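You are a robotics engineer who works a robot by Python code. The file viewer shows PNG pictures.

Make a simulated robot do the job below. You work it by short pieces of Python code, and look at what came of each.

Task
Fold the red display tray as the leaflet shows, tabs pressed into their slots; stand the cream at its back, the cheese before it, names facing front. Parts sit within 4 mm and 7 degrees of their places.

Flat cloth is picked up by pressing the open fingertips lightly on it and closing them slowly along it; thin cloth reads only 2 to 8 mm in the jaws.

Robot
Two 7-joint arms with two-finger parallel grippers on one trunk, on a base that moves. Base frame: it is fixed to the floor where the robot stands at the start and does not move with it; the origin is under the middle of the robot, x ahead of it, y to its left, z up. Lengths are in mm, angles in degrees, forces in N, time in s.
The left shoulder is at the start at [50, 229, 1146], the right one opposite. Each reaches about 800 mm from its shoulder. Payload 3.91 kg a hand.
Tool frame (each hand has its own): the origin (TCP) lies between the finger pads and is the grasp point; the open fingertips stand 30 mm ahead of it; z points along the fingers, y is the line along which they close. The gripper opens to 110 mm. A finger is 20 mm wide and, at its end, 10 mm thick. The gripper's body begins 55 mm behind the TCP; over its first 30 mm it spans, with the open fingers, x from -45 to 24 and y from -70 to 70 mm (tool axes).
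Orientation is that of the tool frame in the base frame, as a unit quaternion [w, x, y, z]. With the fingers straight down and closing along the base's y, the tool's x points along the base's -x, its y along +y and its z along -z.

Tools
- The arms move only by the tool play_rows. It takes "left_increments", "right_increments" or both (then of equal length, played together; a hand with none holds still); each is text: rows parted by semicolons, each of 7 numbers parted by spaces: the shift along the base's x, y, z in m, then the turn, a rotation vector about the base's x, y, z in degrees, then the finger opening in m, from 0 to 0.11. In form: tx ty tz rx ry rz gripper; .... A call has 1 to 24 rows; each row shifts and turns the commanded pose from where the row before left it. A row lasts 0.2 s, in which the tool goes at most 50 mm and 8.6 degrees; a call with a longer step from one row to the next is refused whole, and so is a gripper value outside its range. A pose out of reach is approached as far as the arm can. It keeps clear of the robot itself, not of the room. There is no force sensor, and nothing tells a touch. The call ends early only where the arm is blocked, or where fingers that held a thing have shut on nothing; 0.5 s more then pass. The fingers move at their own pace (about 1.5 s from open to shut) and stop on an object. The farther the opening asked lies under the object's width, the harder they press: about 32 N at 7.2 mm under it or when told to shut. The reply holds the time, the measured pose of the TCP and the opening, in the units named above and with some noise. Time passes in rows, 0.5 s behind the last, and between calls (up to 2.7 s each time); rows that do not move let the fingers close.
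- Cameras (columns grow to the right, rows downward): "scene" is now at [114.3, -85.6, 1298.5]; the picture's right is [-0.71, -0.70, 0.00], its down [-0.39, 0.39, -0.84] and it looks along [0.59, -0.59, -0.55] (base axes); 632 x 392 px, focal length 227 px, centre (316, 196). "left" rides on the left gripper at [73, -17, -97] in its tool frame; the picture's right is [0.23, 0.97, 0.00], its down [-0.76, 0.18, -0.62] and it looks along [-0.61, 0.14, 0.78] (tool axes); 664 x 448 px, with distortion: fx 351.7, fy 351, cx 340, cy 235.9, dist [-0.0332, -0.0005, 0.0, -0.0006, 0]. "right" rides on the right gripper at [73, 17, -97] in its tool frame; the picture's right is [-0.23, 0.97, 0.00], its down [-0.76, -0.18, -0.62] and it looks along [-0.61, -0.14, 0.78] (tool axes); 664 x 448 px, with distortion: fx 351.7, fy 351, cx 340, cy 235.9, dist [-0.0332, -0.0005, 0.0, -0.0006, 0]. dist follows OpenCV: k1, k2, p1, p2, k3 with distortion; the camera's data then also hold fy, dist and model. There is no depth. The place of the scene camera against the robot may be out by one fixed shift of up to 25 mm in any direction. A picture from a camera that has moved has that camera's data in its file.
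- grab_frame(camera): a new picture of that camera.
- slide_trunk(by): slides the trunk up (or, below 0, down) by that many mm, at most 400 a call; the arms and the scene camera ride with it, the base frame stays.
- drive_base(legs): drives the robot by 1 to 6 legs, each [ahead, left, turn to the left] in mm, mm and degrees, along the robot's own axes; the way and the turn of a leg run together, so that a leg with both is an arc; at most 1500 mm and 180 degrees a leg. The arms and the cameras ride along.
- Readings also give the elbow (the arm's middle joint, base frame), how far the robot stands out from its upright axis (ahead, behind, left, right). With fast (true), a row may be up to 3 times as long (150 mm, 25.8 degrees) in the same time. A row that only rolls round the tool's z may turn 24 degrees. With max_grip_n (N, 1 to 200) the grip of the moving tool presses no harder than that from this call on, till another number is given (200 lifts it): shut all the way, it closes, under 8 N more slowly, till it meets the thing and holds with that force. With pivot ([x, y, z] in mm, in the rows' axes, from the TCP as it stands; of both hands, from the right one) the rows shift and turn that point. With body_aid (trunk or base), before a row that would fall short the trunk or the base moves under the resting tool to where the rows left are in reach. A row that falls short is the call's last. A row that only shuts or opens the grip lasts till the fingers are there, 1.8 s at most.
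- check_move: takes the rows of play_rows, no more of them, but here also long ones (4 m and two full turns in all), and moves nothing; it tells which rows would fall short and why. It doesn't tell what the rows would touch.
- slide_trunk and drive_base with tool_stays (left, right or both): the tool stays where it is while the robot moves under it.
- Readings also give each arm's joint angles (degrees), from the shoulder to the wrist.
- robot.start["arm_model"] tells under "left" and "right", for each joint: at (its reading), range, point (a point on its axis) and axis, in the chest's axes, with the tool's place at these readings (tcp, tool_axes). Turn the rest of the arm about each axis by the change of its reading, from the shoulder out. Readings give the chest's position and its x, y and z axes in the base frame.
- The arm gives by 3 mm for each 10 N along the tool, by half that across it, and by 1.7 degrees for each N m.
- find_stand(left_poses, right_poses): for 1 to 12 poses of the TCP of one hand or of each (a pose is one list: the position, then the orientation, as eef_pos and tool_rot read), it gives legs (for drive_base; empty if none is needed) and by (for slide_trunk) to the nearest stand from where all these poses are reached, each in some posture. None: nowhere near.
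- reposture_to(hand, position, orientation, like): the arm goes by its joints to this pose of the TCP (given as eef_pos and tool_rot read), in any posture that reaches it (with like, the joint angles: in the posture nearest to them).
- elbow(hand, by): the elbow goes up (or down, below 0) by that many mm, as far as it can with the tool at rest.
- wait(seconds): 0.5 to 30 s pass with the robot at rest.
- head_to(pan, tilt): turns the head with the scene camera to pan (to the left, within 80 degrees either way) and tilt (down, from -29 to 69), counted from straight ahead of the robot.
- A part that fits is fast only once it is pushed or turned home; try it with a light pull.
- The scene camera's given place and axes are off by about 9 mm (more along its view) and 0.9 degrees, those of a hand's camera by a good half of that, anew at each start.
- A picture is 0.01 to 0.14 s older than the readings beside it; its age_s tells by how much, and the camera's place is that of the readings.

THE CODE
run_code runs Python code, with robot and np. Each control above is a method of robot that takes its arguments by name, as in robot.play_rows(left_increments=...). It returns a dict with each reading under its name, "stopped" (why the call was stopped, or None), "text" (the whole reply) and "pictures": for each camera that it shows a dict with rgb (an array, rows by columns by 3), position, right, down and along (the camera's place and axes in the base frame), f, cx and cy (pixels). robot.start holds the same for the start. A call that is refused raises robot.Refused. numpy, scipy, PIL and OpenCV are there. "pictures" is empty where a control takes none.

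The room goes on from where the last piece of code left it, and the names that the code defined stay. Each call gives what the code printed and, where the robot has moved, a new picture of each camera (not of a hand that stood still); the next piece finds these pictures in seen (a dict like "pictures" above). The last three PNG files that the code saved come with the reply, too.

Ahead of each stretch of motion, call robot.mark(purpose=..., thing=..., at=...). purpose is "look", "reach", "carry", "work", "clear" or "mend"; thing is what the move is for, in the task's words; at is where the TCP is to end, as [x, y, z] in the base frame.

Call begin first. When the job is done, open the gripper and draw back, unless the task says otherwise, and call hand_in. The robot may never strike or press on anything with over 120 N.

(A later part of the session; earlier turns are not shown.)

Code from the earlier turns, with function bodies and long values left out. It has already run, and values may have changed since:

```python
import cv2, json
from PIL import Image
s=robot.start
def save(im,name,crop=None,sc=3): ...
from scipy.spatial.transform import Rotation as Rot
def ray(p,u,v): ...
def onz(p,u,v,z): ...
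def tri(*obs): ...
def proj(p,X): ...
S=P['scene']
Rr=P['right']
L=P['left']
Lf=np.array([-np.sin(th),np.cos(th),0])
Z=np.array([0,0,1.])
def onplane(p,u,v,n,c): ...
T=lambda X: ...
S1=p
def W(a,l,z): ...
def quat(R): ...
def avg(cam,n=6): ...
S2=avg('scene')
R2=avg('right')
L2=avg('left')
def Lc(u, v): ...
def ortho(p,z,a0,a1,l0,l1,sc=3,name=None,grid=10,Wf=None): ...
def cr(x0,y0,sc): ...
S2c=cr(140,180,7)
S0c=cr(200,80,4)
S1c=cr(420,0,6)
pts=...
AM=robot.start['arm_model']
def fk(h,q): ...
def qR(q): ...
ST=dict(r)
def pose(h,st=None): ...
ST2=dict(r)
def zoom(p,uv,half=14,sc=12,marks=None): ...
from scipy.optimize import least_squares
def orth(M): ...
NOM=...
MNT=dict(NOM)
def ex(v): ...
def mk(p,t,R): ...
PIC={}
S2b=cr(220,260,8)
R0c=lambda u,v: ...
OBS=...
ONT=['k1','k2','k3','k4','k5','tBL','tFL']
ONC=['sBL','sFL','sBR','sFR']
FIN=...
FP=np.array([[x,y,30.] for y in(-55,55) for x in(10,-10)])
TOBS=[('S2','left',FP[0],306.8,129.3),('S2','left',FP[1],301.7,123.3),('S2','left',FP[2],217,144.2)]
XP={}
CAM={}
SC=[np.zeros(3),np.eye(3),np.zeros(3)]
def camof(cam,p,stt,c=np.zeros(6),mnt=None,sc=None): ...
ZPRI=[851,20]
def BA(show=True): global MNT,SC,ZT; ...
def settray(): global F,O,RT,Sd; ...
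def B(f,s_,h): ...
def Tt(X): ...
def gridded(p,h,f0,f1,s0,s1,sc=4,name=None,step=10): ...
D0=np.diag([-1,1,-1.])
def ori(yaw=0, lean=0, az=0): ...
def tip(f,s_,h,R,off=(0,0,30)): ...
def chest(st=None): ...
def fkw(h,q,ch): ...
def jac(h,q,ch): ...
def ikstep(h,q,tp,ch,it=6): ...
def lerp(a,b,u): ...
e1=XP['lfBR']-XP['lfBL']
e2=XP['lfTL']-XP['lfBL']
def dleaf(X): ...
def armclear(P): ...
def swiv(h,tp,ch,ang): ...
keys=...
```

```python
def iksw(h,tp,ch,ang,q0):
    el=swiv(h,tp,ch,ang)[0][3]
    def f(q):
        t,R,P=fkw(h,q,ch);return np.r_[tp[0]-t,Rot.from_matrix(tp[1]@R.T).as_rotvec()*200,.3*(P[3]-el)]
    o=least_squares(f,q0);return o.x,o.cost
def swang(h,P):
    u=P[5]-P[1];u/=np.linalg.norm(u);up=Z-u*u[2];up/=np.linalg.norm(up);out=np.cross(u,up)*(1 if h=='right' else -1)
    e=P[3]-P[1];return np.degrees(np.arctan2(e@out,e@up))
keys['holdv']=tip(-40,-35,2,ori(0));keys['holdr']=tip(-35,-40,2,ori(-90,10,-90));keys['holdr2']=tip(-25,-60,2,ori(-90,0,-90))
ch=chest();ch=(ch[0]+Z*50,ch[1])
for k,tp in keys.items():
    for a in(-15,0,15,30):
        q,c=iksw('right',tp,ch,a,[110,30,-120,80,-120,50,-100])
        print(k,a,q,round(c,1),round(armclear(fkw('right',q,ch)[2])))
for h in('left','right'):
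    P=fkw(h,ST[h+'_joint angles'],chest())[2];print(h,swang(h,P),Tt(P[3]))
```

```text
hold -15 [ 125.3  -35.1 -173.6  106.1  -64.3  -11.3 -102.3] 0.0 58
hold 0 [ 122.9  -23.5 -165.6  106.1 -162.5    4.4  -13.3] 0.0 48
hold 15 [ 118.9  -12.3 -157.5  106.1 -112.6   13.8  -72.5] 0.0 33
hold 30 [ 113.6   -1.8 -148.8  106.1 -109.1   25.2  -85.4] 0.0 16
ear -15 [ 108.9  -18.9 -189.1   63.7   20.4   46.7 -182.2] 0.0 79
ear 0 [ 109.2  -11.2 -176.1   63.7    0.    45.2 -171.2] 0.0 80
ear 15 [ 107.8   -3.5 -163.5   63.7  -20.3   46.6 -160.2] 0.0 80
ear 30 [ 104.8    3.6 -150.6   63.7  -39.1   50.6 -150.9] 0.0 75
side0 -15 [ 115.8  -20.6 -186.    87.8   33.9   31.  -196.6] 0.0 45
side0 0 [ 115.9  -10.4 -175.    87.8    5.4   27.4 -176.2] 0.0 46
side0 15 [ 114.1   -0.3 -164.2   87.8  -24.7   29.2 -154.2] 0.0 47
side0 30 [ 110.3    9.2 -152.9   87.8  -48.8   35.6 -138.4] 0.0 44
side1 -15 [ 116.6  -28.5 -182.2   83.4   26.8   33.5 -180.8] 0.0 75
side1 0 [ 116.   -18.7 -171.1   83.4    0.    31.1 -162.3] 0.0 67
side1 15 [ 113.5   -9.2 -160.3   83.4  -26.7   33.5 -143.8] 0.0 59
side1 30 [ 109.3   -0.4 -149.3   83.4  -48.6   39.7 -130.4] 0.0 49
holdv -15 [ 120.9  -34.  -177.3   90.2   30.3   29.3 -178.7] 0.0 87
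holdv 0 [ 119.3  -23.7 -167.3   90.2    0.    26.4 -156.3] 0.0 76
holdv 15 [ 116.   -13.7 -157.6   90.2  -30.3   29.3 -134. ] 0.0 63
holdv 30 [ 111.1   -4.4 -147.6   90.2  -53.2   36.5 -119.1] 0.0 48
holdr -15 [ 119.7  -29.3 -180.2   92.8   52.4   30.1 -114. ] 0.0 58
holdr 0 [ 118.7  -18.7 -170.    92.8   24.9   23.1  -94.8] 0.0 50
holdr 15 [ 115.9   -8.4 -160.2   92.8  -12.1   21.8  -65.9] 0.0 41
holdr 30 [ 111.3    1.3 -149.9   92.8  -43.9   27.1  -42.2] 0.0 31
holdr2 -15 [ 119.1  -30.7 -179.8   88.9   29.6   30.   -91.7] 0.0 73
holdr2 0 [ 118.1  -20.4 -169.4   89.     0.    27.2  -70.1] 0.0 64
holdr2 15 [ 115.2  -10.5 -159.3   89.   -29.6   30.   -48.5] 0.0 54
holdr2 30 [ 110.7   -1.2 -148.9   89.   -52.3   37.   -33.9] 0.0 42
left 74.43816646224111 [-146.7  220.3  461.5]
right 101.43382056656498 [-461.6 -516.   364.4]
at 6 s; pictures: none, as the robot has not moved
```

```python
ch=chest();ch=(ch[0]+Z*70,ch[1])
def simpath(h,q,ps,ch,n=10,verbose=True):
    q=np.array(q,float);a=fkw(h,q,ch)[:2]
    for b in ps:
        for u in np.linspace(0,1,n*4+1)[1:]:
            q,e=ikstep(h,q,lerp(a,b,u),ch)
            if verbose and round(u*n*4)%8==0:
                t,R,P=fkw(h,q,ch);print(h,Tt(t+30*R[:,2]),q,'sw',round(swang(h,P)),'clr',round(armclear(P)),'e',round(e,1))
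        a=b
    return q
qr=simpath('right',ST['right_joint angles'],[tip(-80,-60,320,ori(10)),tip(-40,-45,220,ori(10))],ch)
ql=simpath('left',ST['left_joint angles'],[tip(110,35,130,ori(90,15,80)),tip(116,35,0,ori(90,15,80)),tip(0,35,90,ori(90,15,80))],ch)
for hh in(220,150,2):
  for sw in(35,45,55):
    q,c=iksw('right',tip(-40,-45,hh,ori(10)),ch,sw,[110,30,-120,80,-60,50,-100]);print(hh,sw,q,round(armclear(fkw('right',q,ch)[2])))
q,c=iksw('right',tip(-40,-45,170,ori(10)),ch,42,[110,30,-120,80,-60,50,-100])
for u in np.linspace(0,1,11):
    qq=np.array(ST['right_joint angles'])*(1-u)+q*u;t,R,P=fkw('right',qq,ch);print(Tt(t+30*R[:,2]),R[:,2]@RT,round(armclear(P)),dleaf([t+R@[0,y,30] for y in(-65,65)]))
simpath('right',q,[tip(-40,-45,2,ori(10))],ch)
```

```text
right [-205.9 -301.2  337.2] [   3.6  118.    22.9  127.2  -52.    92.1 -139.9] sw 74 clr 249 e 0.0
right [-174.4 -240.9  332.9] [  -9.9  131.7   32.7  124.7  -46.2   80.5 -138.3] sw 58 clr 240 e 0.0
right [-143.  -180.6  328.6] [ -19.7  143.8   40.4  119.2  -42.    73.7 -136.9] sw 47 clr 234 e 0.0
right [-111.5 -120.3  324.3] [ -27.4  154.9   46.3  111.   -38.9   70.6 -136.5] sw 41 clr 234 e 0.0
right [-80.1 -59.9 319.9] [ -34.1  165.5   50.6  100.2  -36.8   70.4 -137.1] sw 38 clr 247 e 0.2
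right [-72. -57. 300.] [ -36.5  166.8   49.5  100.   -38.1   67.8 -136.9] sw 37 clr 232 e 0.0
right [-64. -54. 280.] [ -38.9  168.1   48.5   99.4  -39.3   65.4 -136.7] sw 37 clr 217 e 0.0
right [-56. -51. 260.] [ -41.4  169.5   47.4   98.6  -40.6   63.  -136.5] sw 37 clr 203 e 0.0
right [-48. -48. 240.] [ -44.   170.9   46.4   97.5  -41.7   60.9 -136.4] sw 36 clr 189 e 0.0
right [-40. -45. 220.] [ -46.8  172.3   45.4   96.1  -42.8   58.9 -136.3] sw 36 clr 176 e 0.0
left [-35.5 -43.4 327. ] [113.9   5.8 -92.4  74.7 -64.   94.8 -91.6] sw 75 clr 279 e 0.1
left [  0.1 -23.7 277.6] [109.    9.4 -96.8  73.4 -65.2  88.9 -79.7] sw 76 clr 270 e 0.1
left [ 36.2  -4.1 228.4] [ 104.    12.  -100.5   69.9  -66.2   82.9  -68.8] sw 76 clr 275 e 0.1
left [ 72.8  15.4 179.1] [  98.7   13.3 -103.4   63.9  -66.6   77.2  -58.7] sw 76 clr 293 e 0.1
left [109.9  35.1 130. ] [  92.9   12.9 -105.2   54.8  -66.1   72.   -49.7] sw 76 clr 320 e 0.1
left [111.2  35.  104. ] [  90.3   12.1 -105.8   53.1  -66.8   70.   -50.9] sw 76 clr 315 e 0.0
left [112.4  35.   78. ] [  87.6   11.  -106.4   50.8  -67.3   68.1  -52.4] sw 76 clr 312 e 0.0
left [113.6  35.   52. ] [  84.7    9.7 -106.8   47.7  -67.7   66.4  -54.3] sw 76 clr 310 e 0.0
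left [114.8  35.   26. ] [  81.7    7.9 -107.    43.7  -68.    65.   -56.6] sw 76 clr 309 e 0.0
left [116.  35.   0.] [  78.5    5.7 -107.    38.5  -67.9   63.9  -59.6] sw 76 clr 307 e 0.0
left [92.7 35.  18. ] [  82.4   11.8 -108.7   53.5  -69.8   61.5  -51. ] sw 75 clr 301 e 0.1
left [69.6 35.  36. ] [  85.9   16.1 -109.9   64.7  -71.5   60.   -44.2] sw 74 clr 285 e 0.0
left [46.4 35.  54. ] [  89.2   19.4 -110.8   74.1  -72.9   59.1  -38.3] sw 73 clr 270 e 0.0
left [23.2 35.  72. ] [  92.3   22.1 -111.4   82.3  -74.1   58.6  -32.9] sw 73 clr 257 e 0.0
left [-0. 35. 90.] [  95.3   24.5 -111.7   89.7  -75.    58.5  -27.9] sw 72 clr 246 e 0.0
220 35 [ 133.8    7.1 -135.4   96.1  -41.8   58.4 -137. ] 177
220 45 [ 128.2   12.  -127.6   96.1  -51.3   63.9 -131.1] 172
220 55 [ 121.9   16.  -119.3   96.1  -59.6   70.1 -126.4] 165
150 35 [ 126.1    4.9 -138.5   97.2  -48.2   50.2 -132.9] 126
150 45 [ 120.9   10.1 -131.    97.2  -58.1   56.3 -127.3] 120
150 55 [ 114.8   14.6 -123.    97.2  -66.7   63.1 -123.2] 112
2 35 [ 106.5   -0.9 -145.5   89.4  -61.5   37.8 -125.6] 42
2 45 [ 102.3    4.5 -138.2   89.4  -71.7   44.3 -121.3] 32
2 55 [  97.3    9.4 -130.3   89.4  -80.3   51.3 -119. ] 21
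[-237.4 -361.5  341.5] [-0. -0. -1.] 251 [115.3 115.8]
[-208.9 -331.1  314.8] [ 0.   0.2 -1. ] 205 [68.9 88.8]
[-178.6 -287.   296.9] [-0.   0.4 -0.9] 158 [28.2 68.5]
[-152.  -232.3  286.8] [-0.1  0.6 -0.8] 116 [ 3.8 58.7]
[-133.4 -171.5  280.9] [-0.2  0.6 -0.8] 85 [24.2 68. ]
[-124.3 -110.8  273.5] [-0.2  0.6 -0.7] 69 [ 35.4 110.6]
[-122.5  -57.3  259.5] [-0.3  0.6 -0.8] 63 [ 69.4 157.2]
[-121.4  -18.8  236.3] [-0.3  0.5 -0.8] 86 [104.3 195.7]
[-112.1   -1.9  206.4] [-0.3  0.3 -0.9] 112 [125.8 218.1]
[-86.2 -10.7 179.3] [-0.2  0.2 -1. ] 121 [138.  222.1]
[-40. -45. 170.] [ 0.  0. -1.] 136 [151.6 217.2]
right [-40.  -45.  136.4] [ 121.4    7.7 -134.6   97.   -55.8   52.5 -128.5] sw 41 clr 113 e 0.0
right [-40.  -45.  102.8] [ 117.8    6.  -136.9   96.2  -58.2   48.8 -127.2] sw 40 clr 92 e 0.0
right [-40.  -45.   69.2] [ 114.     4.2 -139.2   94.6  -60.5   45.4 -125.9] sw 39 clr 73 e 0.0
right [-40.  -45.   35.6] [ 109.8    2.4 -141.4   92.4  -62.6   42.3 -124.9] sw 38 clr 55 e 0.0
right [-40. -45.   2.] [ 105.4    0.6 -143.5   89.4  -64.5   39.6 -124.2] sw 38 clr 39 e 0.0
at 6 s; pictures: none, as the robot has not moved
```

```python
CMD={}
def sync(hs=('left','right')):
    for h in hs: CMD[h]=(*pose(h),CMD[h][2] if h in CMD else 110)
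def upd(r):
    global ST
    ST={k:v for k,v in r.items() if k!='pictures'}
def seg(a,b,n=None,ease=True,vmax=45,wmax=8):
    d=np.linalg.norm(b[0]-a[0]);w=np.degrees(Rot.from_matrix(b[1]@a[1].T).magnitude())
    if n is None: n=int(np.ceil(max(d/vmax,w/wmax,.01)))+(2 if ease else 0)
    wt=np.ones(n)
    if ease and n>=4: wt[[0,-1]]=.35;wt[[1,-2]]=.75
    u=np.cumsum(wt)/wt.sum()
    return [(*lerp(a,b,x),b[2]) for x in u]
def rowtxt(a,ps):
    out=[]
    for p in ps:
        d=(p[0]-a[0])/1000;w=np.degrees(Rot.from_matrix(p[1]@a[1].T).as_rotvec())
        out.append(' '.join(['%.6f'%v for v in d]+['%.4f'%v for v in w]+['%.4f'%(p[2]/1000)]));a=p
    return '; '.join(out)
def status(hs=('left','right')):
    for h in hs:
        t,R=pose(h);P=fkw(h,ST[h+'_joint angles'],chest())[2];c=CMD[h]
        print(h,'tip',Tt(t+30*R[:,2]),'err',(t+30*R[:,2]-c[0]-30*c[1][:,2])@RT,np.degrees(Rot.from_matrix(R@c[1].T).as_rotvec())@RT,'gap',ST[h+'_finger_gap'],'q',np.array(ST[h+'_joint angles']),'sw',round(swang(h,P)),'clr',round(armclear(P)))
    print('t',ST['t'],'chest',Tt(ST['chest position']),'stopped',ST['stopped'])
def play(left=None,right=None,check=False,quiet=False,**kw):
    ps={h:list(p) for h,p in(('left',left),('right',right)) if p};n=max(len(p) for p in ps.values())
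    for p in ps.values(): p+=[p[-1]]*(n-len(p))
    if check: return robot.check_move(**{h+'_increments':rowtxt(CMD[h],p[:24]) for h,p in ps.items()})['text']
    for i in range(0,n,24):
        r=robot.play_rows(**{h+'_increments':rowtxt(CMD[h],p[i:i+24]) for h,p in ps.items()},**kw);upd(r)
        for h,p in ps.items(): CMD[h]=p[i:i+24][-1]
        if r['stopped']: print(r['text']);status();raise RuntimeError('stopped')
    if not quiet: status(tuple(ps))
    return r
def mark(purpose,thing,p): robot.mark(purpose=purpose,thing=thing,at=[round(float(v),1) for v in p[0]])
def snap(name,cam,n=4):
    p=avg(cam,n);PICS[name]=(cam,p,dict(ST),.5 if cam!='scene' else 1.2,.12 if cam!='scene' else .15);CAM[name]=camof(cam,p,ST);return CAM[name]
PICS={}
Lp=(*tip(100,35,130,ori(90,15,80)),110);Rp=(*tip(-50,-55,300,ori(10)),60)
mark("reach","red display tray",Lp)
upd(robot.slide_trunk(by=70));sync();status()
pl=seg(CMD['left'],Lp);pr=seg(CMD['right'],Rp,len(pl))
t=play(pl,pr,check=True);print(t)
if t.startswith('every row'): r=play(pl,pr);print(r['text'])
```

```text
left tip [-68.4 -64.4 374.3] err [0. 0. 0.] [0. 0. 0.] gap 110.0 q [ 118.9    1.4  -87.6   73.7  -62.8  100.5 -104.5] sw 74 clr 300
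right tip [-237.2 -361.9  340.5] err [0. 0. 0.] [0. 0. 0.] gap 109.9 q [  27.4   98.5    8.7  126.5  -60.3  113.2 -138.8] sw 102 clr 249
t 7.4 chest [-478.1   20.2  379.9] stopped None
right hand would fall short: row 12, 13, 14 (row 12: joint 1, 2 at its end (1 is at the shoulder); short by 25.0 mm and 1.0 degrees; no clear posture reaches the last pose from here; it does with the base -71.0 mm ahead and 71.0 to the left; it does with the tool turned by [25.0, 17.0, 0.0] degrees about the base axes; with body_aid the robot looks for a place from which the rows are in reach)
at 7 s; pictures: scene, right, left
```

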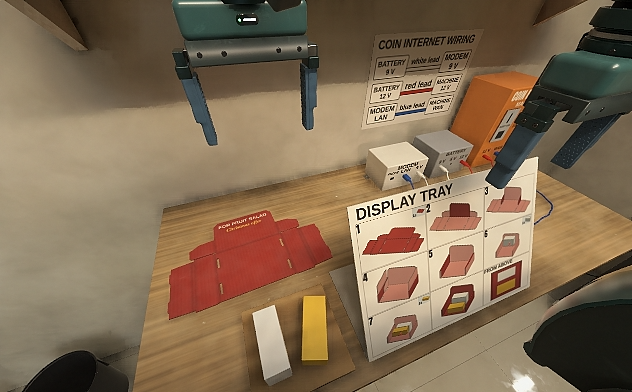

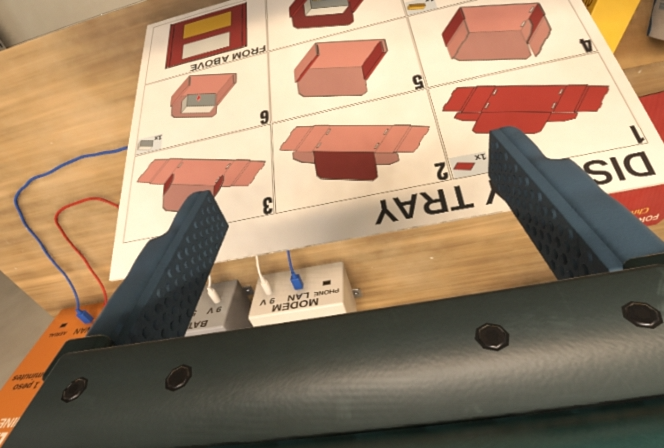

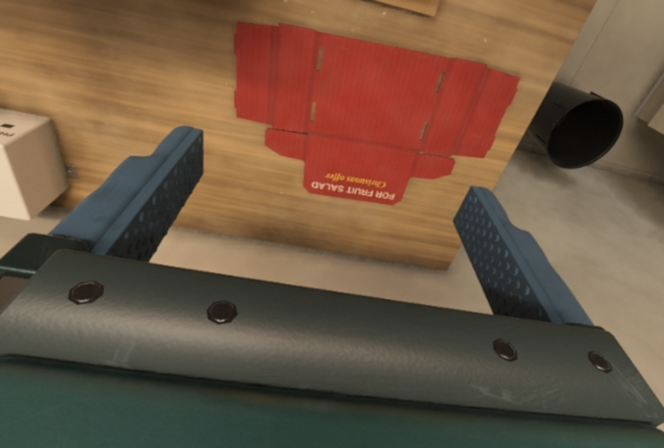

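```python
snap('L3','left');snap('R3','right',8);snap('S3','scene')
def handpts(h,t,R,gap):
    g=gap/2+12;cy=-17 if h=='left' else 17
    P=[[x,y,z] for x in(-10,10) for y in(-g,g) for z in(30,0,-30)]+[[x,y,z] for x in(-45,-10,28) for y in(-70,-35,0,35,70) for z in(-55,-85,-115)]
    P+=[[73+x,cy+y,-102+z] for x in(-24,28) for y in(-24,24) for z in(-26,26)]+[[45*np.cos(a),45*np.sin(a),z] for a in np.arange(8)*np.pi/4 for z in(-135,-165,-195)]
    return np.array(P)@R.T+t
ch=chest()
for f_,s_,hh in((-40,-45,220),(-40,-45,260),(-40,-45,300),(-40,-100,260),(-40,-100,300)):
  for sw in(40,):
    q,c=iksw('right',tip(f_,s_,hh,ori(10)),ch,sw,[110,30,-120,80,-60,50,-100]);o=[]
    for u in np.linspace(0,1,41):
        qq=np.array(ST['right_joint angles'])*(1-u)+q*u;t,R,P=fkw('right',qq,ch);o.append([armclear(P),dleaf(handpts('right',t,R,110)).min()])
    print(f_,s_,hh,q,np.min(o,0))
```

```text
-40 -45 220 [ 131.2    9.6 -131.5   96.2  -46.6   61.1 -133.8] [72.   1.5]
-40 -45 260 [ 134.9   10.4 -129.8   94.2  -43.2   66.1 -136. ] [79.2  1.6]
-40 -45 300 [ 138.2   10.8 -128.1   91.2  -40.1   71.5 -138. ] [84.6  9.5]
-40 -100 260 [ 138.2   17.1 -135.2   98.9  -43.6   64.8 -141.3] [93.2  1.7]
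-40 -100 300 [ 141.7   17.3 -133.8   95.9  -40.3   70.3 -143.5] [98.5  6.6]
at 7 s; pictures: none, as the robot has not moved
```

```python
def bez(a,cps,b,n,ease=True):
    C=np.array([a[0]]+list(cps)+[b[0]]);from scipy.special import comb
    uu=np.linspace(0,1,200);m=len(C)-1
    X=sum(comb(m,i)*np.outer(uu**i*(1-uu)**(m-i),C[i]) for i in range(m+1))
    sl=np.r_[0,np.cumsum(np.linalg.norm(np.diff(X,axis=0),axis=1))];sl/=sl[-1]
    wt=np.ones(n)
    if ease and n>=4: wt[[0,-1]]=.35;wt[[1,-2]]=.75
    u=np.cumsum(wt)/wt.sum()
    return [(np.array([np.interp(x,sl,X[:,j]) for j in range(3)]),lerp(a,b,x)[1],b[2]) for x in u]
def simrows(h,ps,q=None,a=None,ch=None,every=2):
    q=np.array(ST[h+'_joint angles'] if q is None else q,float);a=a or CMD[h];ch=ch or chest();o=[]
    for i,b in enumerate(ps):
        for u in(.25,.5,.75,1): q,e=ikstep(h,q,lerp(a,b,u),ch)
        t,R,P=fkw(h,q,ch);o.append([armclear(P),dleaf(handpts(h,t,R,b[2])).min(),-e,-np.linalg.norm(b[0]-a[0]),-np.degrees(Rot.from_matrix(b[1]@a[1].T).magnitude())]);a=b
        if every and (i%every==every-1 or i==len(ps)-1): print(' ',Tt(t+30*R[:,2]),q,'sw',round(swang(h,P)),np.array(o[-1]))
    print(h,'min',np.min(o,0),'q',q,'sw',round(swang(h,P)));return q
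Rp=(*tip(-40,-55,230,ori(10)),60)
for cp in([B(-30,-380,370)],[B(-60,-430,370),B(0,-250,350)]):
    pr=bez(CMD['right'],cp,Rp,14);simrows('right',pr)
    print(play(pl,pr,check=True))
```

```text
[-197.6 -362.1  339.3] [   9.9  109.6   16.   120.5  -59.4  101.3 -146.6] sw 86 [246.8  81.6  -0.  -27.   -0.8]
  [-130.2 -340.5  329.8] [ -11.1  123.    25.   111.5  -55.9   88.1 -152. ] sw 68 [235.   63.3  -0.  -36.   -1.1]
  [ -82.2 -290.9  311.4] [ -24.5  134.    31.7  106.5  -52.1   79.3 -151.1] sw 57 [223.6  66.1  -0.  -36.   -1.1]
  [ -55.9 -227.7  289.1] [ -33.1  143.9   37.1  104.3  -49.3   72.5 -147.2] sw 50 [209.   73.4  -0.2 -36.   -1.1]
  [ -43.5 -160.6  265.9] [ -39.4  153.6   41.7  102.3  -47.4   67.2 -142.5] sw 45 [190.6  89.3  -0.2 -36.   -1.1]
  [-39.7 -92.5 242.7] [ -44.4  163.5   45.6   99.2  -45.9   63.2 -137.9] sw 41 [180.   93.9  -0.2 -36.1  -1.1]
  [-40. -55. 230.] [ -46.9  169.1   47.6   96.8  -45.3   61.7 -135.6] sw 39 [179.6 100.7  -0.  -12.6  -0.4]
right min [179.4  62.4  -0.2 -36.1  -1.1] q [ -46.9  169.1   47.6   96.8  -45.3   61.7 -135.6] sw 39
right hand would fall short: row 12, 13, 14 (row 12: joint 1, 2 at its end (1 is at the shoulder); short by 31.0 mm and 1.0 degrees; no clear posture reaches the last pose from here; it does with the base 100.0 mm ahead and 0.0 to the left; it does with the tool turned by [6.0, 29.0, 0.0] degrees about the base axes; with body_aid the robot looks for a place from which the rows are in reach)
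  [-195.3 -373.9  339.9] [  10.8  108.4   15.   118.8  -60.8  102.8 -148.4] sw 87 [245.8  80.9  -0.  -29.7  -0.8]
  [-117.7 -366.9  334.7] [ -12.2  122.3   24.3  106.1  -57.1   89.9 -156.9] sw 69 [238.6  70.5  -0.  -39.4  -1.1]
  [ -61.4 -314.7  320.8] [ -26.5  134.2   31.7   99.6  -52.    81.7 -156.5] sw 57 [234.2  89.1  -0.  -39.5  -1.1]
  [ -35.4 -242.9  300.5] [ -34.5  144.3   37.1   98.2  -48.6   75.3 -151.6] sw 50 [224.5  97.3  -0.2 -39.6  -1.1]
  [ -28.3 -168.1  275.9] [ -39.9  153.9   41.6   98.1  -46.4   69.5 -145.6] sw 45 [205.9 100.8  -0.2 -39.6  -1.1]
  [-33.4 -94.4 247.3] [ -44.4  163.8   45.4   97.6  -45.1   64.1 -139.3] sw 41 [185.7  97.3  -0.2 -39.6  -1.1]
  [-40. -55. 230.] [ -46.6  169.4   47.1   96.8  -44.8   61.4 -135.9] sw 39 [179.8 100.7  -0.  -13.9  -0.4]
right min [179.8  70.5  -0.2 -39.6  -1.1] q [ -46.6  169.4   47.1   96.8  -44.8   61.4 -135.9] sw 39
right hand would fall short: row 12, 13, 14 (row 12: joint 1, 2 at its end (1 is at the shoulder); short by 37.0 mm and 1.0 degrees; no clear posture reaches the last pose from here; it does with the base 100.0 mm ahead and 0.0 to the left; it does with the tool turned by [6.0, 29.0, 0.0] degrees about the base axes; with body_aid the robot looks for a place from which the rows are in reach)
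at 7 s; pictures: scene
```

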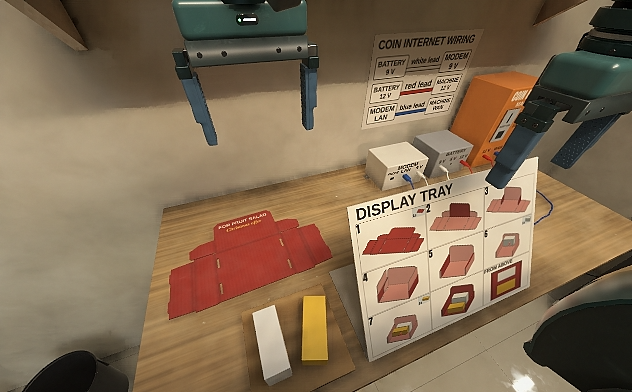

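```python
res=[]
q0=np.array(ST['right_joint angles'])
for f_ in(-150,-90,-30,30):
 for s_ in(-60,-150):
  for hh in(300,360):
   for sw in(40,55):
    for yaw in(10,-20):
      q,c=iksw('right',tip(f_,s_,hh,ori(yaw)),ch,sw,[130,20,-120,90,-45,70,-130]);o=[]
      for u in np.linspace(0,1,21):
        t,R,P=fkw('right',q0*(1-u)+q*u,ch);o.append([armclear(P),dleaf(handpts('right',t,R,110)).min()])
      res.append((np.min(o),f_,s_,hh,sw,yaw,q))
res.sort(key=lambda x:-x[0])
for x in res[:24]: print(np.array(x[:6]),x[6])
```

```text
[  46.2 -150.   -60.   360.    40.   -20. ] [ 153.3   20.7 -121.6  109.8  -34.5   75.4  -99. ]
[  45.1 -150.  -150.   360.    55.   -20. ] [ 153.1   37.8 -123.6  115.9  -43.2   82.9 -102.9]
[  44.3 -150.   -60.   360.    55.   -20. ] [ 141.4   25.8 -107.9  109.8  -44.7   83.4  -89.3]
[  44.1 -150.  -150.   360.    40.   -20. ] [ 164.5   29.6 -138.2  115.9  -33.5   74.9 -113.2]
[  41.2 -150.   -60.   360.    40.    10. ] [ 153.3   20.7 -121.6  109.8  -34.5   75.4 -129. ]
[  39.4 -150.   -60.   360.    55.    10. ] [ 141.4   25.8 -107.9  109.8  -44.7   83.4 -119.3]
[  38.7 -150.  -150.   360.    55.    10. ] [ 153.1   37.8 -123.6  115.9  -43.2   82.9 -132.9]
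[  37.9 -150.  -150.   360.    40.    10. ] [ 164.5   29.5 -138.2  115.9  -33.5   74.9 -143.2]
[  35.3 -150.   -60.   300.    40.   -20. ] [ 148.7   19.6 -124.4  116.3  -40.3   66.   -95.2]
[  34.3 -150.  -150.   300.    40.   -20. ] [ 159.2   29.5 -140.3  122.7  -39.8   65.1 -109. ]
[ 31.5 -90.  -60.  360.   40.  -20. ] [ 148.2   16.4 -125.3   98.   -35.7   77.3 -106.4]
[  31.1 -150.  -150.   300.    55.   -20. ] [ 147.9   38.4 -126.4  122.7  -50.2   74.5  -99. ]
[  30.6 -150.   -60.   300.    55.   -20. ] [ 136.7   25.5 -111.5  116.3  -51.1   75.2  -85.6]
[ 29.9 -90.  -60.  360.   55.  -20. ] [ 137.9   21.7 -111.8   98.   -46.7   84.8  -97.6]
[  29.5 -150.   -60.   300.    40.    10. ] [ 148.7   19.6 -124.4  116.3  -40.3   66.  -125.2]
[ 28.5 -90.  -60.  360.   40.   10. ] [ 148.2   16.4 -125.3   98.   -35.7   77.3 -136.4]
[ 28.3 -90.  -60.  360.   55.   10. ] [ 137.9   21.7 -111.8   98.   -46.7   84.8 -127.6]
[  27.9  -90.  -150.   360.    55.   -20. ] [ 146.3   33.  -124.1  103.8  -45.8   84.  -109. ]
[  27.3  -90.  -150.   360.    40.   -20. ] [ 156.3   25.3 -138.5  103.8  -35.2   76.2 -118.2]
[  25.5  -90.  -150.   360.    55.    10. ] [ 146.3   33.  -124.1  103.8  -45.8   84.  -139. ]
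[  24.3 -150.   -60.   300.    55.    10. ] [ 136.7   25.5 -111.5  116.3  -51.1   75.2 -115.6]
[  23.5  -90.  -150.   360.    40.    10. ] [ 156.3   25.3 -138.5  103.8  -35.2   76.2 -148.2]
[  20.9 -150.  -150.   300.    55.    10. ] [ 147.9   38.4 -126.4  122.7  -50.2   74.5 -129. ]
[ 20.2 -90.  -60.  300.   40.  -20. ] [ 143.9   16.1 -127.8  104.2  -40.5   68.3 -103. ]
at 7 s; pictures: none, as the robot has not moved
```

```python
for mid in((-190,-240,340),(-170,-190,340),(-200,-200,350)):
    M=(*tip(*mid,ori(5)),60);pr=seg(CMD['right'],M,14);qm=simrows('right',pr,every=0);print(play(pl,pr,check=True))
    for end in((-80,-60,320),(-60,-55,280),(-110,-70,340)):
        q,c=iksw('right',tip(*end,ori(10)),ch,46,[130,20,-120,90,-45,70,-130]);o=[]
        for u in np.linspace(0,1,21):
            t,R,P=fkw('right',qm*(1-u)+q*u,ch);o.append([armclear(P),dleaf(handpts('right',t,R,60)).min(),*Tt(t+30*R[:,2])])
        print('   ',end,q,np.min(o,0),np.max(o,0)[2:])
        E=(*tip(*end,ori(10)),60);simrows('right',seg(E,(*tip(-40,-45,2,ori(10)),60)),q,E,every=0)
```

```text
right min [249.1  79.8  -0.1 -10.7  -0.6] q [  -6.7  130.3   33.   126.7  -44.8   82.4 -139.9] sw 59
every row is in reach
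    (-80, -60, 320) [ 140.6   18.2 -122.3  100.2  -43.6   74.8 -131.8] [ 106.8   45.5 -190.  -289.1  315.9] [-80.  -33.4 353.5]
right min [ 37.4  68.5  -0.1 -39.1  -0. ] q [ 104.9    1.6 -142.2   89.6  -66.4   40.7 -123.2] sw 40
    (-60, -55, 280) [ 135.4   15.9 -124.3   98.6  -47.1   70.5 -131.7] [  92.5   30.6 -190.  -290.6  276.9] [-60.  -22.7 349.7]
right min [ 36.9  78.5  -0.1 -38.7  -0. ] q [ 104.7    1.8 -141.9   89.6  -66.8   41.  -123. ] sw 40
    (-110, -70, 340) [ 145.4   21.6 -121.2  105.4  -41.4   76.3 -130.2] [ 121.1   55.6 -190.  -285.7  336.6] [-110.   -44.3  366.2]
right min [ 37.5  56.   -0.2 -42.2  -0. ] q [ 104.9    1.5 -142.3   89.6  -66.3   40.6 -123.3] sw 39
right min [246.8  74.7  -0.1 -15.1  -0.6] q [ -13.9  140.5   39.5  123.2  -40.4   76.3 -136.6] sw 49
every row is in reach
    (-80, -60, 320) [ 140.6   18.2 -122.3  100.2  -43.6   74.8 -131.8] [ 111.4   59.1 -170.  -296.9  317.2] [-80.  -33.  376.9]
right min [ 37.4  68.5  -0.1 -39.1  -0. ] q [ 104.9    1.6 -142.2   89.6  -66.4   40.7 -123.2] sw 40
    (-60, -55, 280) [ 135.4   15.9 -124.3   98.6  -47.1   70.5 -131.7] [  93.7   45.4 -170.  -299.7  278. ] [-60.  -23.5 371.3]
right min [ 36.9  78.5  -0.1 -38.7  -0. ] q [ 104.7    1.8 -141.9   89.6  -66.8   41.  -123. ] sw 40
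    (-110, -70, 340) [ 145.4   21.6 -121.2  105.4  -41.4   76.3 -130.2] [ 126.7   70.  -170.  -291.3  338.1] [-110.   -43.8  379.3]
right min [ 37.5  56.   -0.2 -42.2  -0. ] q [ 104.9    1.5 -142.3   89.6  -66.3   40.6 -123.3] sw 39
right min [252.2  94.1  -0.1 -13.6  -0.6] q [  -7.5  136.7   38.3  127.4  -38.7   79.4 -136. ] sw 52
every row is in reach
    (-80, -60, 320) [ 140.6   18.2 -122.3  100.2  -43.6   74.8 -131.8] [ 114.    67.5 -200.  -277.3  317.7] [-80.  -32.6 379.9]
right min [ 37.4  68.5  -0.1 -39.1  -0. ] q [ 104.9    1.6 -142.2   89.6  -66.4   40.7 -123.2] sw 40
    (-60, -55, 280) [ 135.4   15.9 -124.3   98.6  -47.1   70.5 -131.7] [  99.5   50.9 -200.  -279.4  278.7] [-60.  -22.  374.8]
right min [ 36.9  78.5  -0.1 -38.7  -0. ] q [ 104.7    1.8 -141.9   89.6  -66.8   41.  -123. ] sw 40
    (-110, -70, 340) [ 145.4   21.6 -121.2  105.4  -41.4   76.3 -130.2] [ 128.1   78.1 -200.  -272.9  338.3] [-110.   -43.5  382.3]
right min [ 37.5  56.   -0.2 -42.2  -0. ] q [ 104.9    1.5 -142.3   89.6  -66.3   40.6 -123.3] sw 39
at 7 s; pictures: scene
```

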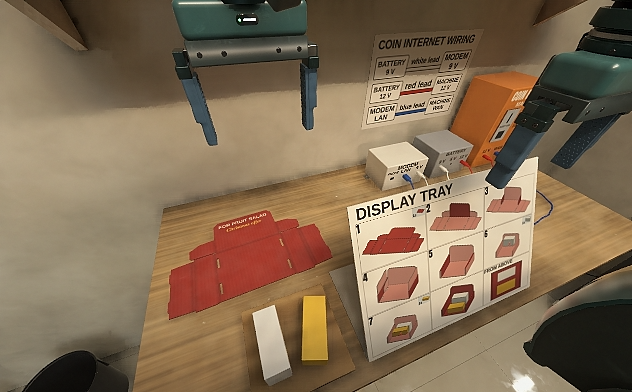

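```python
M=(*tip(-197,-203,350,ori(5)),60);pr=seg(CMD['right'],M,len(pl))
mark("reach","red display tray",Lp)
play(pl,pr)
snap('R4','right')
E=tip(-80,-60,320,ori(10));q,c=iksw('right',E,chest(),46,[130,20,-120,90,-45,70,-130])
qm=np.array(ST['right_joint angles']);o=[]
for u in np.linspace(0,1,21):
    t,R,P=fkw('right',qm*(1-u)+q*u,chest());o.append([armclear(P),dleaf(handpts('right',t,R,60)).min()])
print(np.min(o,0))
if np.min(o)>50:
    mark("reach","red display tray",E)
    r=robot.reposture_to(hand='right',position=[float(v) for v in E[0]],orientation=[float(v) for v in quat(E[1])],like=[float(v) for v in q]);upd(r)
    CMD['right']=(*E,60);status();print(r['text'])
```

```text
left tip [100.7  34.8 129.4] err [ 0.7 -0.2 -0.6] [0.2 0.1 0. ] gap 110.0 q [  93.6   14.8 -105.3   59.6  -66.8   70.9  -46.9] sw 76 clr 312
right tip [-197.3 -204.3  351.1] err [-0.3 -1.3  1.1] [-0.1 -0.  -0.2] gap 59.5 q [  -9.1  134.9   40.   126.9  -40.3   81.1 -134.8] sw 54 clr 258
t 10.7 chest [-478.3   20.3  379.8] stopped None
[110.9  64.7]
Traceback (most recent call last):
  File "code23", line 13, in <module>
    r=robot.reposture_to(hand='right',position=[float(v) for v in E[0]],orientation=[float(v) for v in quat(E[1])],like=[float(v) for v in q]);upd(r)
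Refused: it found no way there; nothing moved
at 11 s; pictures: scene, right, left
```

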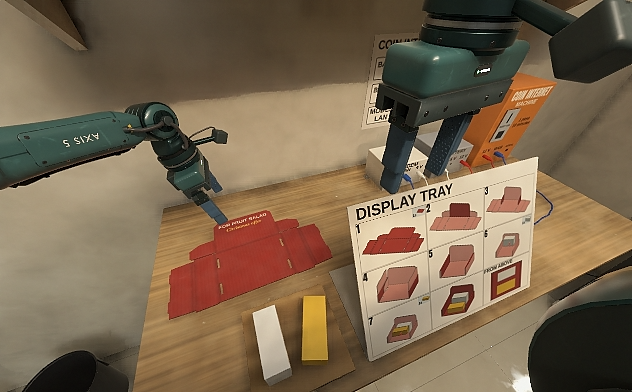

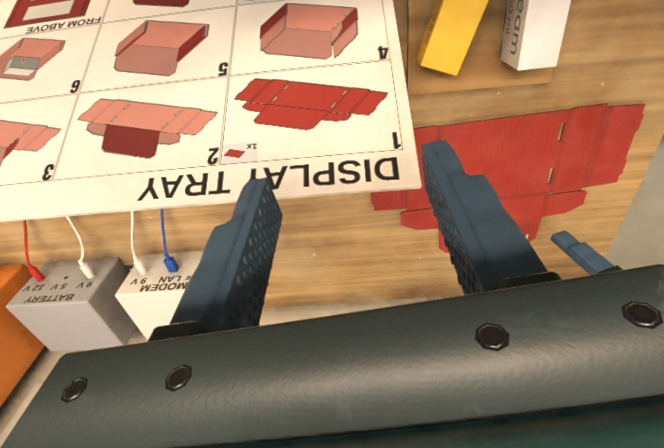

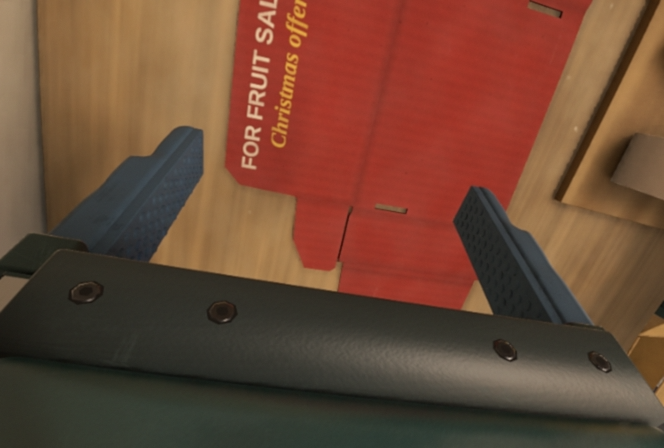

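```python
snap('L4','left');snap('S4','scene')
for u in np.linspace(0,1,11):
    qq=qm*(1-u)+q*u;t,R,P=fkw('right',qq,chest());print(qq,Tt(t),R[:,2]@RT,'el',Tt(P[3]),'wr',Tt(P[5]),round(armclear(P)))
```

```text
[  -9.1  134.9   40.   126.9  -40.3   81.1 -134.8] [-197.9 -203.9  380.7] [ 0. -0. -1.] el [-400.  -423.9  602.5] wr [-198.  -203.6  570.7] 258
[   5.9  123.2   23.8  124.2  -40.6   80.5 -134.5] [-187.6 -254.5  400.8] [ 0.1  0.2 -1. ] el [-453.3 -465.6  557.4] wr [-208.5 -293.5  585.6] 258
[  20.8  111.6    7.5  121.6  -41.    79.8 -134.2] [-180.2 -287.6  403.3] [ 0.2  0.4 -0.9] el [-478.  -496.8  495.6] wr [-217.7 -367.2  571.7] 258
[  35.8   99.9   -8.7  118.9  -41.3   79.2 -133.9] [-166.2 -294.9  394.7] [ 0.2  0.6 -0.8] el [-469.5 -515.8  432.1] wr [-208.9 -410.8  539. ] 225
[  50.8   88.2  -24.9  116.2  -41.6   78.6 -133.6] [-144.7 -273.3  385.4] [ 0.2  0.8 -0.6] el [-430.9 -521.5  382.4] wr [-177.8 -416.4  506. ] 177
[  65.8   76.6  -41.1  113.5  -41.9   77.9 -133.3] [-123.5 -226.5  382.1] [ 0.1  0.8 -0.6] el [-372.3 -513.4  358.6] wr [-134.1 -383.7  488.3] 137
[  80.7   64.9  -57.4  110.9  -42.3   77.3 -133. ] [-111.4 -164.5  382.7] [-0.1  0.8 -0.6] el [-308.  -491.8  366.7] wr [ -94.5 -320.2  490.4] 116
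[  95.7   53.2  -73.6  108.2  -42.6   76.7 -132.7] [-110.5 -102.6  379.5] [-0.2  0.7 -0.7] el [-253.4 -457.9  405.3] wr [ -71.8 -240.   504.9] 112
[ 110.7   41.5  -89.8  105.5  -42.9   76.1 -132.4] [-112.8  -57.   366.9] [-0.2  0.5 -0.8] el [-221.  -413.3  466.4] wr [ -68.  -160.2  520. ] 153
[ 125.7   29.9 -106.1  102.8  -43.3   75.4 -132.1] [-105.1  -40.9  350.8] [-0.2  0.3 -0.9] el [-218.2 -360.5  537.5] wr [-74.2 -96.8 529.7] 204
[ 140.6   18.2 -122.3  100.2  -43.6   74.8 -131.8] [-80. -60. 350.] [ 0.  0. -1.] el [-246.2 -302.1  604.7] wr [-80.  -60.1 540. ] 241
at 11 s; pictures: none, as the robot has not moved
```

```python
done=False
for end,yaw,sw in(((-80,-60,320),-15,46),((-110,-70,350),-10,50),((-60,-80,370),-10,50),((-150,-100,380),-20,55),((-110,-70,350),-10,70),((-150,-100,380),-20,80),((-170,-140,380),-20,95)):
    E=tip(*end,ori(yaw));q,c=iksw('right',E,chest(),sw,[130,20,-120,90,-45,70,-130]);o=[]
    for u in np.linspace(0,1,21):
        t,R,P=fkw('right',qm*(1-u)+q*u,chest());o.append([armclear(P),dleaf(handpts('right',t,R,60)).min()])
    print(end,yaw,sw,q,np.min(o,0))
    if np.min(o)<50: continue
    mark("reach","red display tray",E)
    try:
        r=robot.reposture_to(hand='right',position=[float(v) for v in E[0]],orientation=[float(v) for v in quat(E[1])],like=[float(v) for v in q]);upd(r)
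        CMD['right']=(*E,60);status();break
    except robot.Refused as e: print('refused',e)
```

```text
(-80, -60, 320) -15 46 [ 140.6   18.2 -122.3  100.2  -43.6   74.8 -106.8] [110.9  64.2]
refused it found no way there; nothing moved
(-110, -70, 350) -10 50 [ 143.2   23.1 -117.1  104.2  -43.4   79.9 -108.3] [126.   75.2]
refused it found no way there; nothing moved
(-60, -80, 370) -10 50 [ 141.1   20.2 -119.6   91.7  -43.    84.4 -116.9] [116.4  71.8]
refused it found no way there; nothing moved
(-150, -100, 380) -20 55 [ 147.3   31.3 -112.9  110.5  -42.1   85.9  -95.9] [148.2  89.5]
refused it found no way there; nothing moved
(-110, -70, 350) -10 70 [126.8  27.8 -97.4 104.2 -56.2  92.2 -98. ] [110.   61.5]
refused it found no way there; nothing moved
(-150, -100, 380) -20 80 [123.5  34.5 -85.  110.4 -55.1 101.6 -82.2] [121.1  77.9]
refused it found no way there; nothing moved
(-170, -140, 380) -20 95 [111.8  40.5 -69.1 116.3 -57.5 111.9 -77.6] [116.   82.4]
left tip [100.6  34.7 129.5] err [ 0.6 -0.3 -0.5] [ 0.1  0.1 -0.1] gap 110.0 q [  93.6   14.8 -105.3   59.6  -66.9   71.   -46.9] sw 76 clr 313
right tip [-169.3 -139.7  380.3] err [0.7 0.3 0.3] [-0.1 -0.1  0.1] gap 59.5 q [111.5  40.6 -68.8 116.4 -57.6 112.  -77.6] sw 95 clr 163
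t 15.0 chest [-478.1   20.5  379.4] stopped None
at 15 s; pictures: scene, right
```

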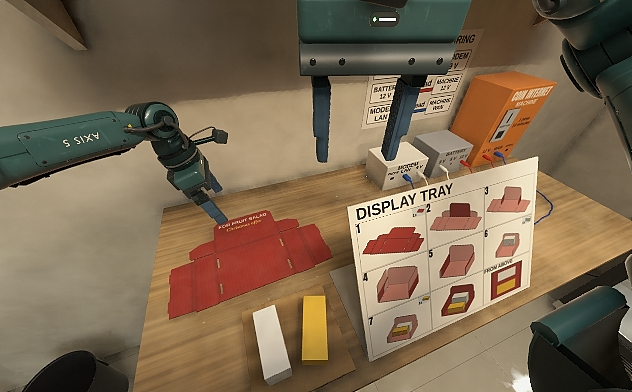

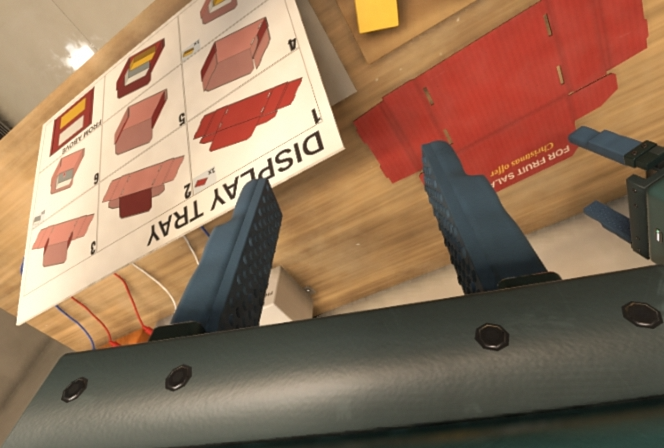

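```python
snap('R5','right');snap('S5','scene')
q,c=iksw('right',CMD['right'],chest(),48,ST['right_joint angles']);el=fkw('right',q,chest())[2][3];by=el[2]-ST['right_elbow'][2];print(q,by)
simrows('right',seg(CMD['right'],(*tip(-40,-45,2,ori(10)),60)),q,every=0)
mark("reach","red display tray",CMD['right'])
r=robot.elbow(hand='right',by=float(by));upd(r);status();print(r['text'])
```

```text
[ 161.1   34.6 -127.2  116.3  -36.1   82.  -105. ] 146.9158272416771
right min [ 34.5   9.3  -0.2 -40.3  -2.9] q [ 103.7    3.1 -140.2   89.7  -69.1   42.5 -122.1] sw 42
left tip [100.7  34.3 129.6] err [ 0.7 -0.7 -0.4] [ 0.1  0.1 -0.1] gap 110.0 q [  93.6   14.8 -105.3   59.6  -66.9   71.   -46.9] sw 76 clr 313
right tip [-169.2 -140.4  378.7] err [ 0.8 -0.4 -1.3] [0.1 0.  0. ] gap 59.5 q [ 159.9   35.3 -125.9  116.4  -36.9   82.6 -104.2] sw 49 clr 257
t 17.0 chest [-477.8   20.4  378.9] stopped None
t: 17.0
left_eef_pos: [837.1, -543.4, 994.7]
left_tool_rot: [-0.118, -0.562, 0.817, -0.053]
left_finger_gap: 110.0
left_joint angles: [93.6, 14.8, -105.3, 59.6, -66.9, 71.0, -46.9]
left_elbow: [727.8, -233.4, 1230.1]
right_eef_pos: [518.6, -617.1, 1244.8]
right_tool_rot: [0.0, 0.349, 0.937, 0.001]
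right_finger_gap: 59.5
right_joint angles: [159.9, 35.3, -125.9, 116.4, -36.9, 82.6, -104.2]
right_elbow: [266.3, -780.4, 1458.1]
trunk travel left (down, up): [-436.0, 67.0]
robot x, y, heading: [285.2, -358.2, -24.2]
stands out: [649.0, 295.0, 360.0, 466.0]
chest position: [287.6, -356.8, 1215.0]
chest axes: [[0.9145, -0.4045, -0.0003], [0.4045, 0.9145, 0.0002], [0.0002, -0.0003, 1.0]]
head pan, tilt: [-20.0, 42.0]
at 17 s; pictures: scene
```

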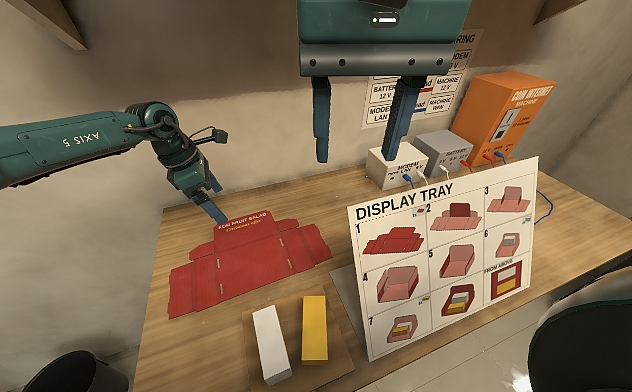

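```python
Rp=(*tip(-36,-35,45,ori(10)),60)
pr=bez(CMD['right'],[B(-70,-20,370)],Rp,14);simrows('right',pr)
Lp=(*tip(118,35,30,ori(90,15,80)),110);pl=seg(CMD['left'],Lp,14)
t=play(pl,pr,check=True);print(t)
if t.startswith('every row'):
    mark("reach","red display tray",Rp);play(pl,pr)
    snap('L6','left');snap('R6','right');snap('S6','scene')
```

```text
[-147.9 -114.1  367.4] [ 155.3   29.8 -124.7  112.7  -37.6   79.6 -105.9] sw 46 [256.9 101.5  -0.1 -24.8  -1.8]
  [-112.2  -76.4  327.2] [ 146.8   21.7 -124.3  107.7  -40.9   73.3 -108.9] sw 44 [245.6  76.   -0.1 -33.   -2.5]
  [-85.  -52.5 272.2] [ 138.6   15.9 -125.8  104.6  -45.6   66.7 -111.8] sw 43 [205.5  77.8  -0.1 -33.   -2.5]
  [-65.4 -39.6 210.5] [ 130.6   11.4 -128.6  102.   -51.    60.2 -114.7] sw 43 [162.4  72.8  -0.1 -33.   -2.5]
  [-51.1 -34.1 146.3] [ 122.4    7.8 -132.    98.9  -56.6   54.1 -117.9] sw 43 [120.3  83.3  -0.1 -33.   -2.5]
  [-40.6 -33.7  81. ] [ 114.     4.8 -135.7   94.5  -61.8   48.7 -121.5] sw 42 [ 81.2 103.6  -0.1 -33.   -2.5]
  [-36. -35.  45.] [ 109.2    3.3 -137.7   91.4  -64.4   46.1 -123.9] sw 42 [ 61.6 106.   -0.  -11.6  -0.9]
right min [ 61.6  71.5  -0.1 -33.   -2.5] q [ 109.2    3.3 -137.7   91.4  -64.4   46.1 -123.9] sw 42
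every row is in reach
left tip [115.7  34.6  32.4] err [-2.3 -0.4  2.4] [ 0.1  0.1 -0.1] gap 110.0 q [  82.3    8.1 -106.3   44.2  -68.4   65.8  -56.1] sw 77 clr 309
right tip [-36.  -35.8  44.4] err [-0.  -0.8 -0.6] [-0.3  0.  -0.3] gap 59.5 q [ 102.9    9.  -128.6   91.1  -75.1   54.4 -120. ] sw 54 clr 48
t 20.3 chest [-478.1   20.8  378.5] stopped None
at 20 s; pictures: scene, right, left
```

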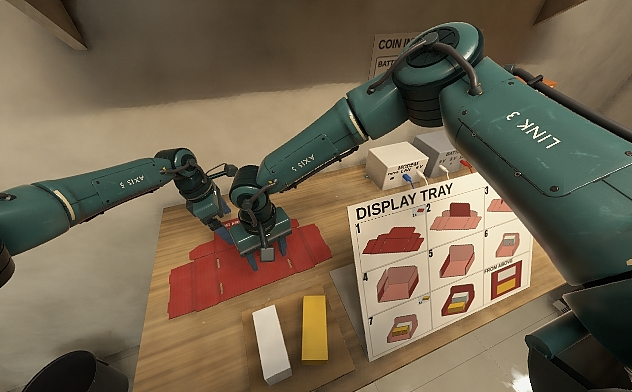

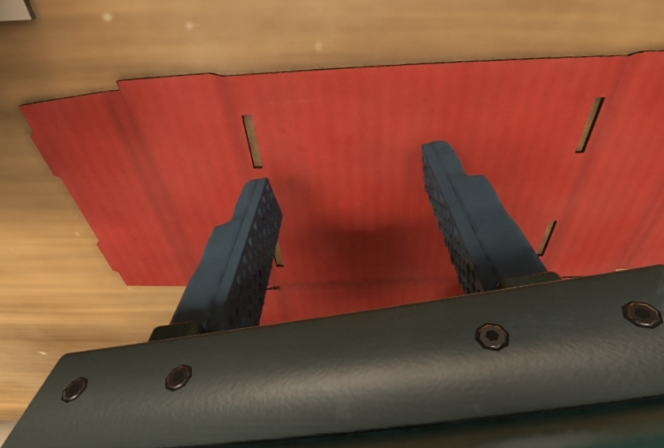

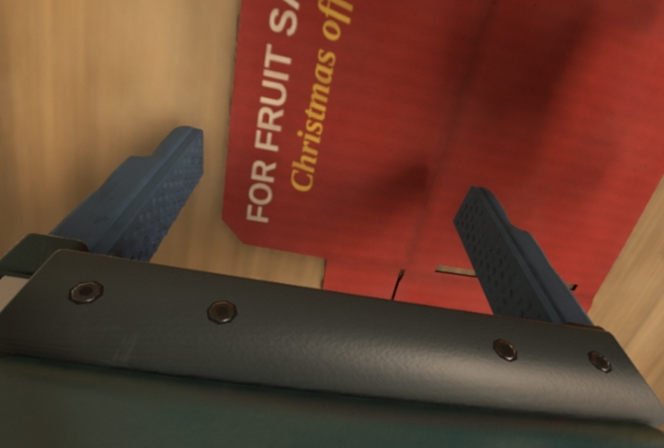

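```python
def patch(p,X,half,sc):
    f,s_,h=Tt(X);return ortho(p,h,f-half,f+half,s_-half,s_+half,sc,None,Wf=B)
def feat(im):
    im=im.astype(np.float32);g=np.log(im[...,1]+15);return g-cv2.GaussianBlur(g,(0,0),25)
def match(ref,p,X,half=9,srch=5,sc=4):
    a=feat(patch(ref,X,half+srch,sc))[srch*sc:-srch*sc,srch*sc:-srch*sc];b=feat(patch(p,X,half+srch,sc))
    m=cv2.matchTemplate(b,a,cv2.TM_CCOEFF_NORMED);_,mx,_,(x,y)=cv2.minMaxLoc(m)
    if min(x,y)==0 or max(x,y)>=m.shape[0]-1: return None,0
    dx=.5*(m[y,x-1]-m[y,x+1])/(m[y,x-1]-2*m[y,x]+m[y,x+1]);dy=.5*(m[y-1,x]-m[y+1,x])/(m[y-1,x]-2*m[y,x]+m[y+1,x])
    d=np.array([srch-(y+dy)/sc,srch-(x+dx)/sc,0]);return d,mx
NEW=[]
for k in('L3','L4','L6','R4','R5','R6'):
    out=[]
    for n in list(pts):
        o=[o for o in OBS if o[0]=='L2' and o[1]==n][0];X=onz(CAM['L2'],o[2],o[3],ZT+(0 if n[0]=='k' else 1.5))
        uv=proj(CAM[k],X)[0]
        if not(12<uv[0]<652 and 10<uv[1]<330): continue
        d,mx=match(CAM['L2'],CAM[k],X,half=17 if n[0]=='s' else 5 if n[0]=='k' else 8)
        if mx>.85: NEW.append((k,n,*proj(CAM[k],X+RT@d)[0]));out.append((n,d[:2].round(1).tolist(),round(mx,2)))
    print(k,out)
save(CAM['R6'],'a.png',(0,30,330,200),5);save(CAM['L6'],'b.png',(150,100,500,320),4)
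```

```text
L3 [('LF', [2.6, -1.0], 0.99), ('LB', [1.9, -1.2], 1.0), ('RF', [2.1, -0.3], 0.99), ('RB', [2.0, -0.7], 1.0), ('HL', [1.8, -0.9], 1.0), ('HR', [2.0, -0.0], 0.99), ('sFL', [2.6, -0.6], 0.92), ('sBR', [1.8, -0.6], 0.96), ('sFR', [1.8, -0.7], 0.95), ('oLF', [2.3, -0.7], 0.98), ('oRF', [2.2, -0.4], 0.99), ('eR', [2.0, -0.7], 0.99), ('k1', [2.3, -0.8], 0.99), ('k2', [2.5, -0.7], 0.98), ('k4', [1.9, -0.8], 0.93), ('k5', [2.1, -0.6], 0.98)]
L4 [('HL', [-2.8, 1.8], 0.97), ('sBL', [0.9, 1.9], 0.88), ('k2', [-1.4, 2.0], 0.91)]
L6 [('HL', [-4.3, 2.5], 0.95)]
R4 [('LF', [-0.6, 1.4], 0.99), ('LB', [0.1, 1.3], 0.99), ('RB', [-0.0, 0.7], 0.99), ('HR', [-1.0, -0.2], 0.87), ('sBL', [0.2, 1.1], 0.91), ('sFL', [0.3, 1.0], 0.92), ('oLF', [-0.9, 0.7], 0.96), ('eR', [-0.4, 0.8], 0.99), ('k1', [-0.5, 0.9], 0.99), ('k3', [-0.4, 0.2], 0.97), ('k4', [-0.3, 0.4], 0.98), ('k5', [-0.4, 1.0], 0.99)]
R5 [('LB', [-0.7, -0.7], 0.99), ('RF', [-1.3, -0.3], 0.95), ('RB', [-0.2, -0.5], 1.0), ('HL', [-1.0, -0.1], 0.99), ('sBL', [-0.2, -0.3], 0.9), ('sFL', [-0.0, -0.6], 0.88), ('sBR', [-0.8, -0.5], 0.95), ('sFR', [-1.8, -0.6], 0.89), ('oRF', [-0.9, -0.5], 0.98), ('k3', [-0.6, -0.5], 0.97), ('k4', [-0.6, -0.7], 0.96)]
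R6 [('RB', [-0.7, -2.2], 0.98), ('oRF', [-2.5, -0.5], 0.91), ('k3', [-2.1, 0.1], 0.95)]
at 20 s; pictures: a.png, b.png
```

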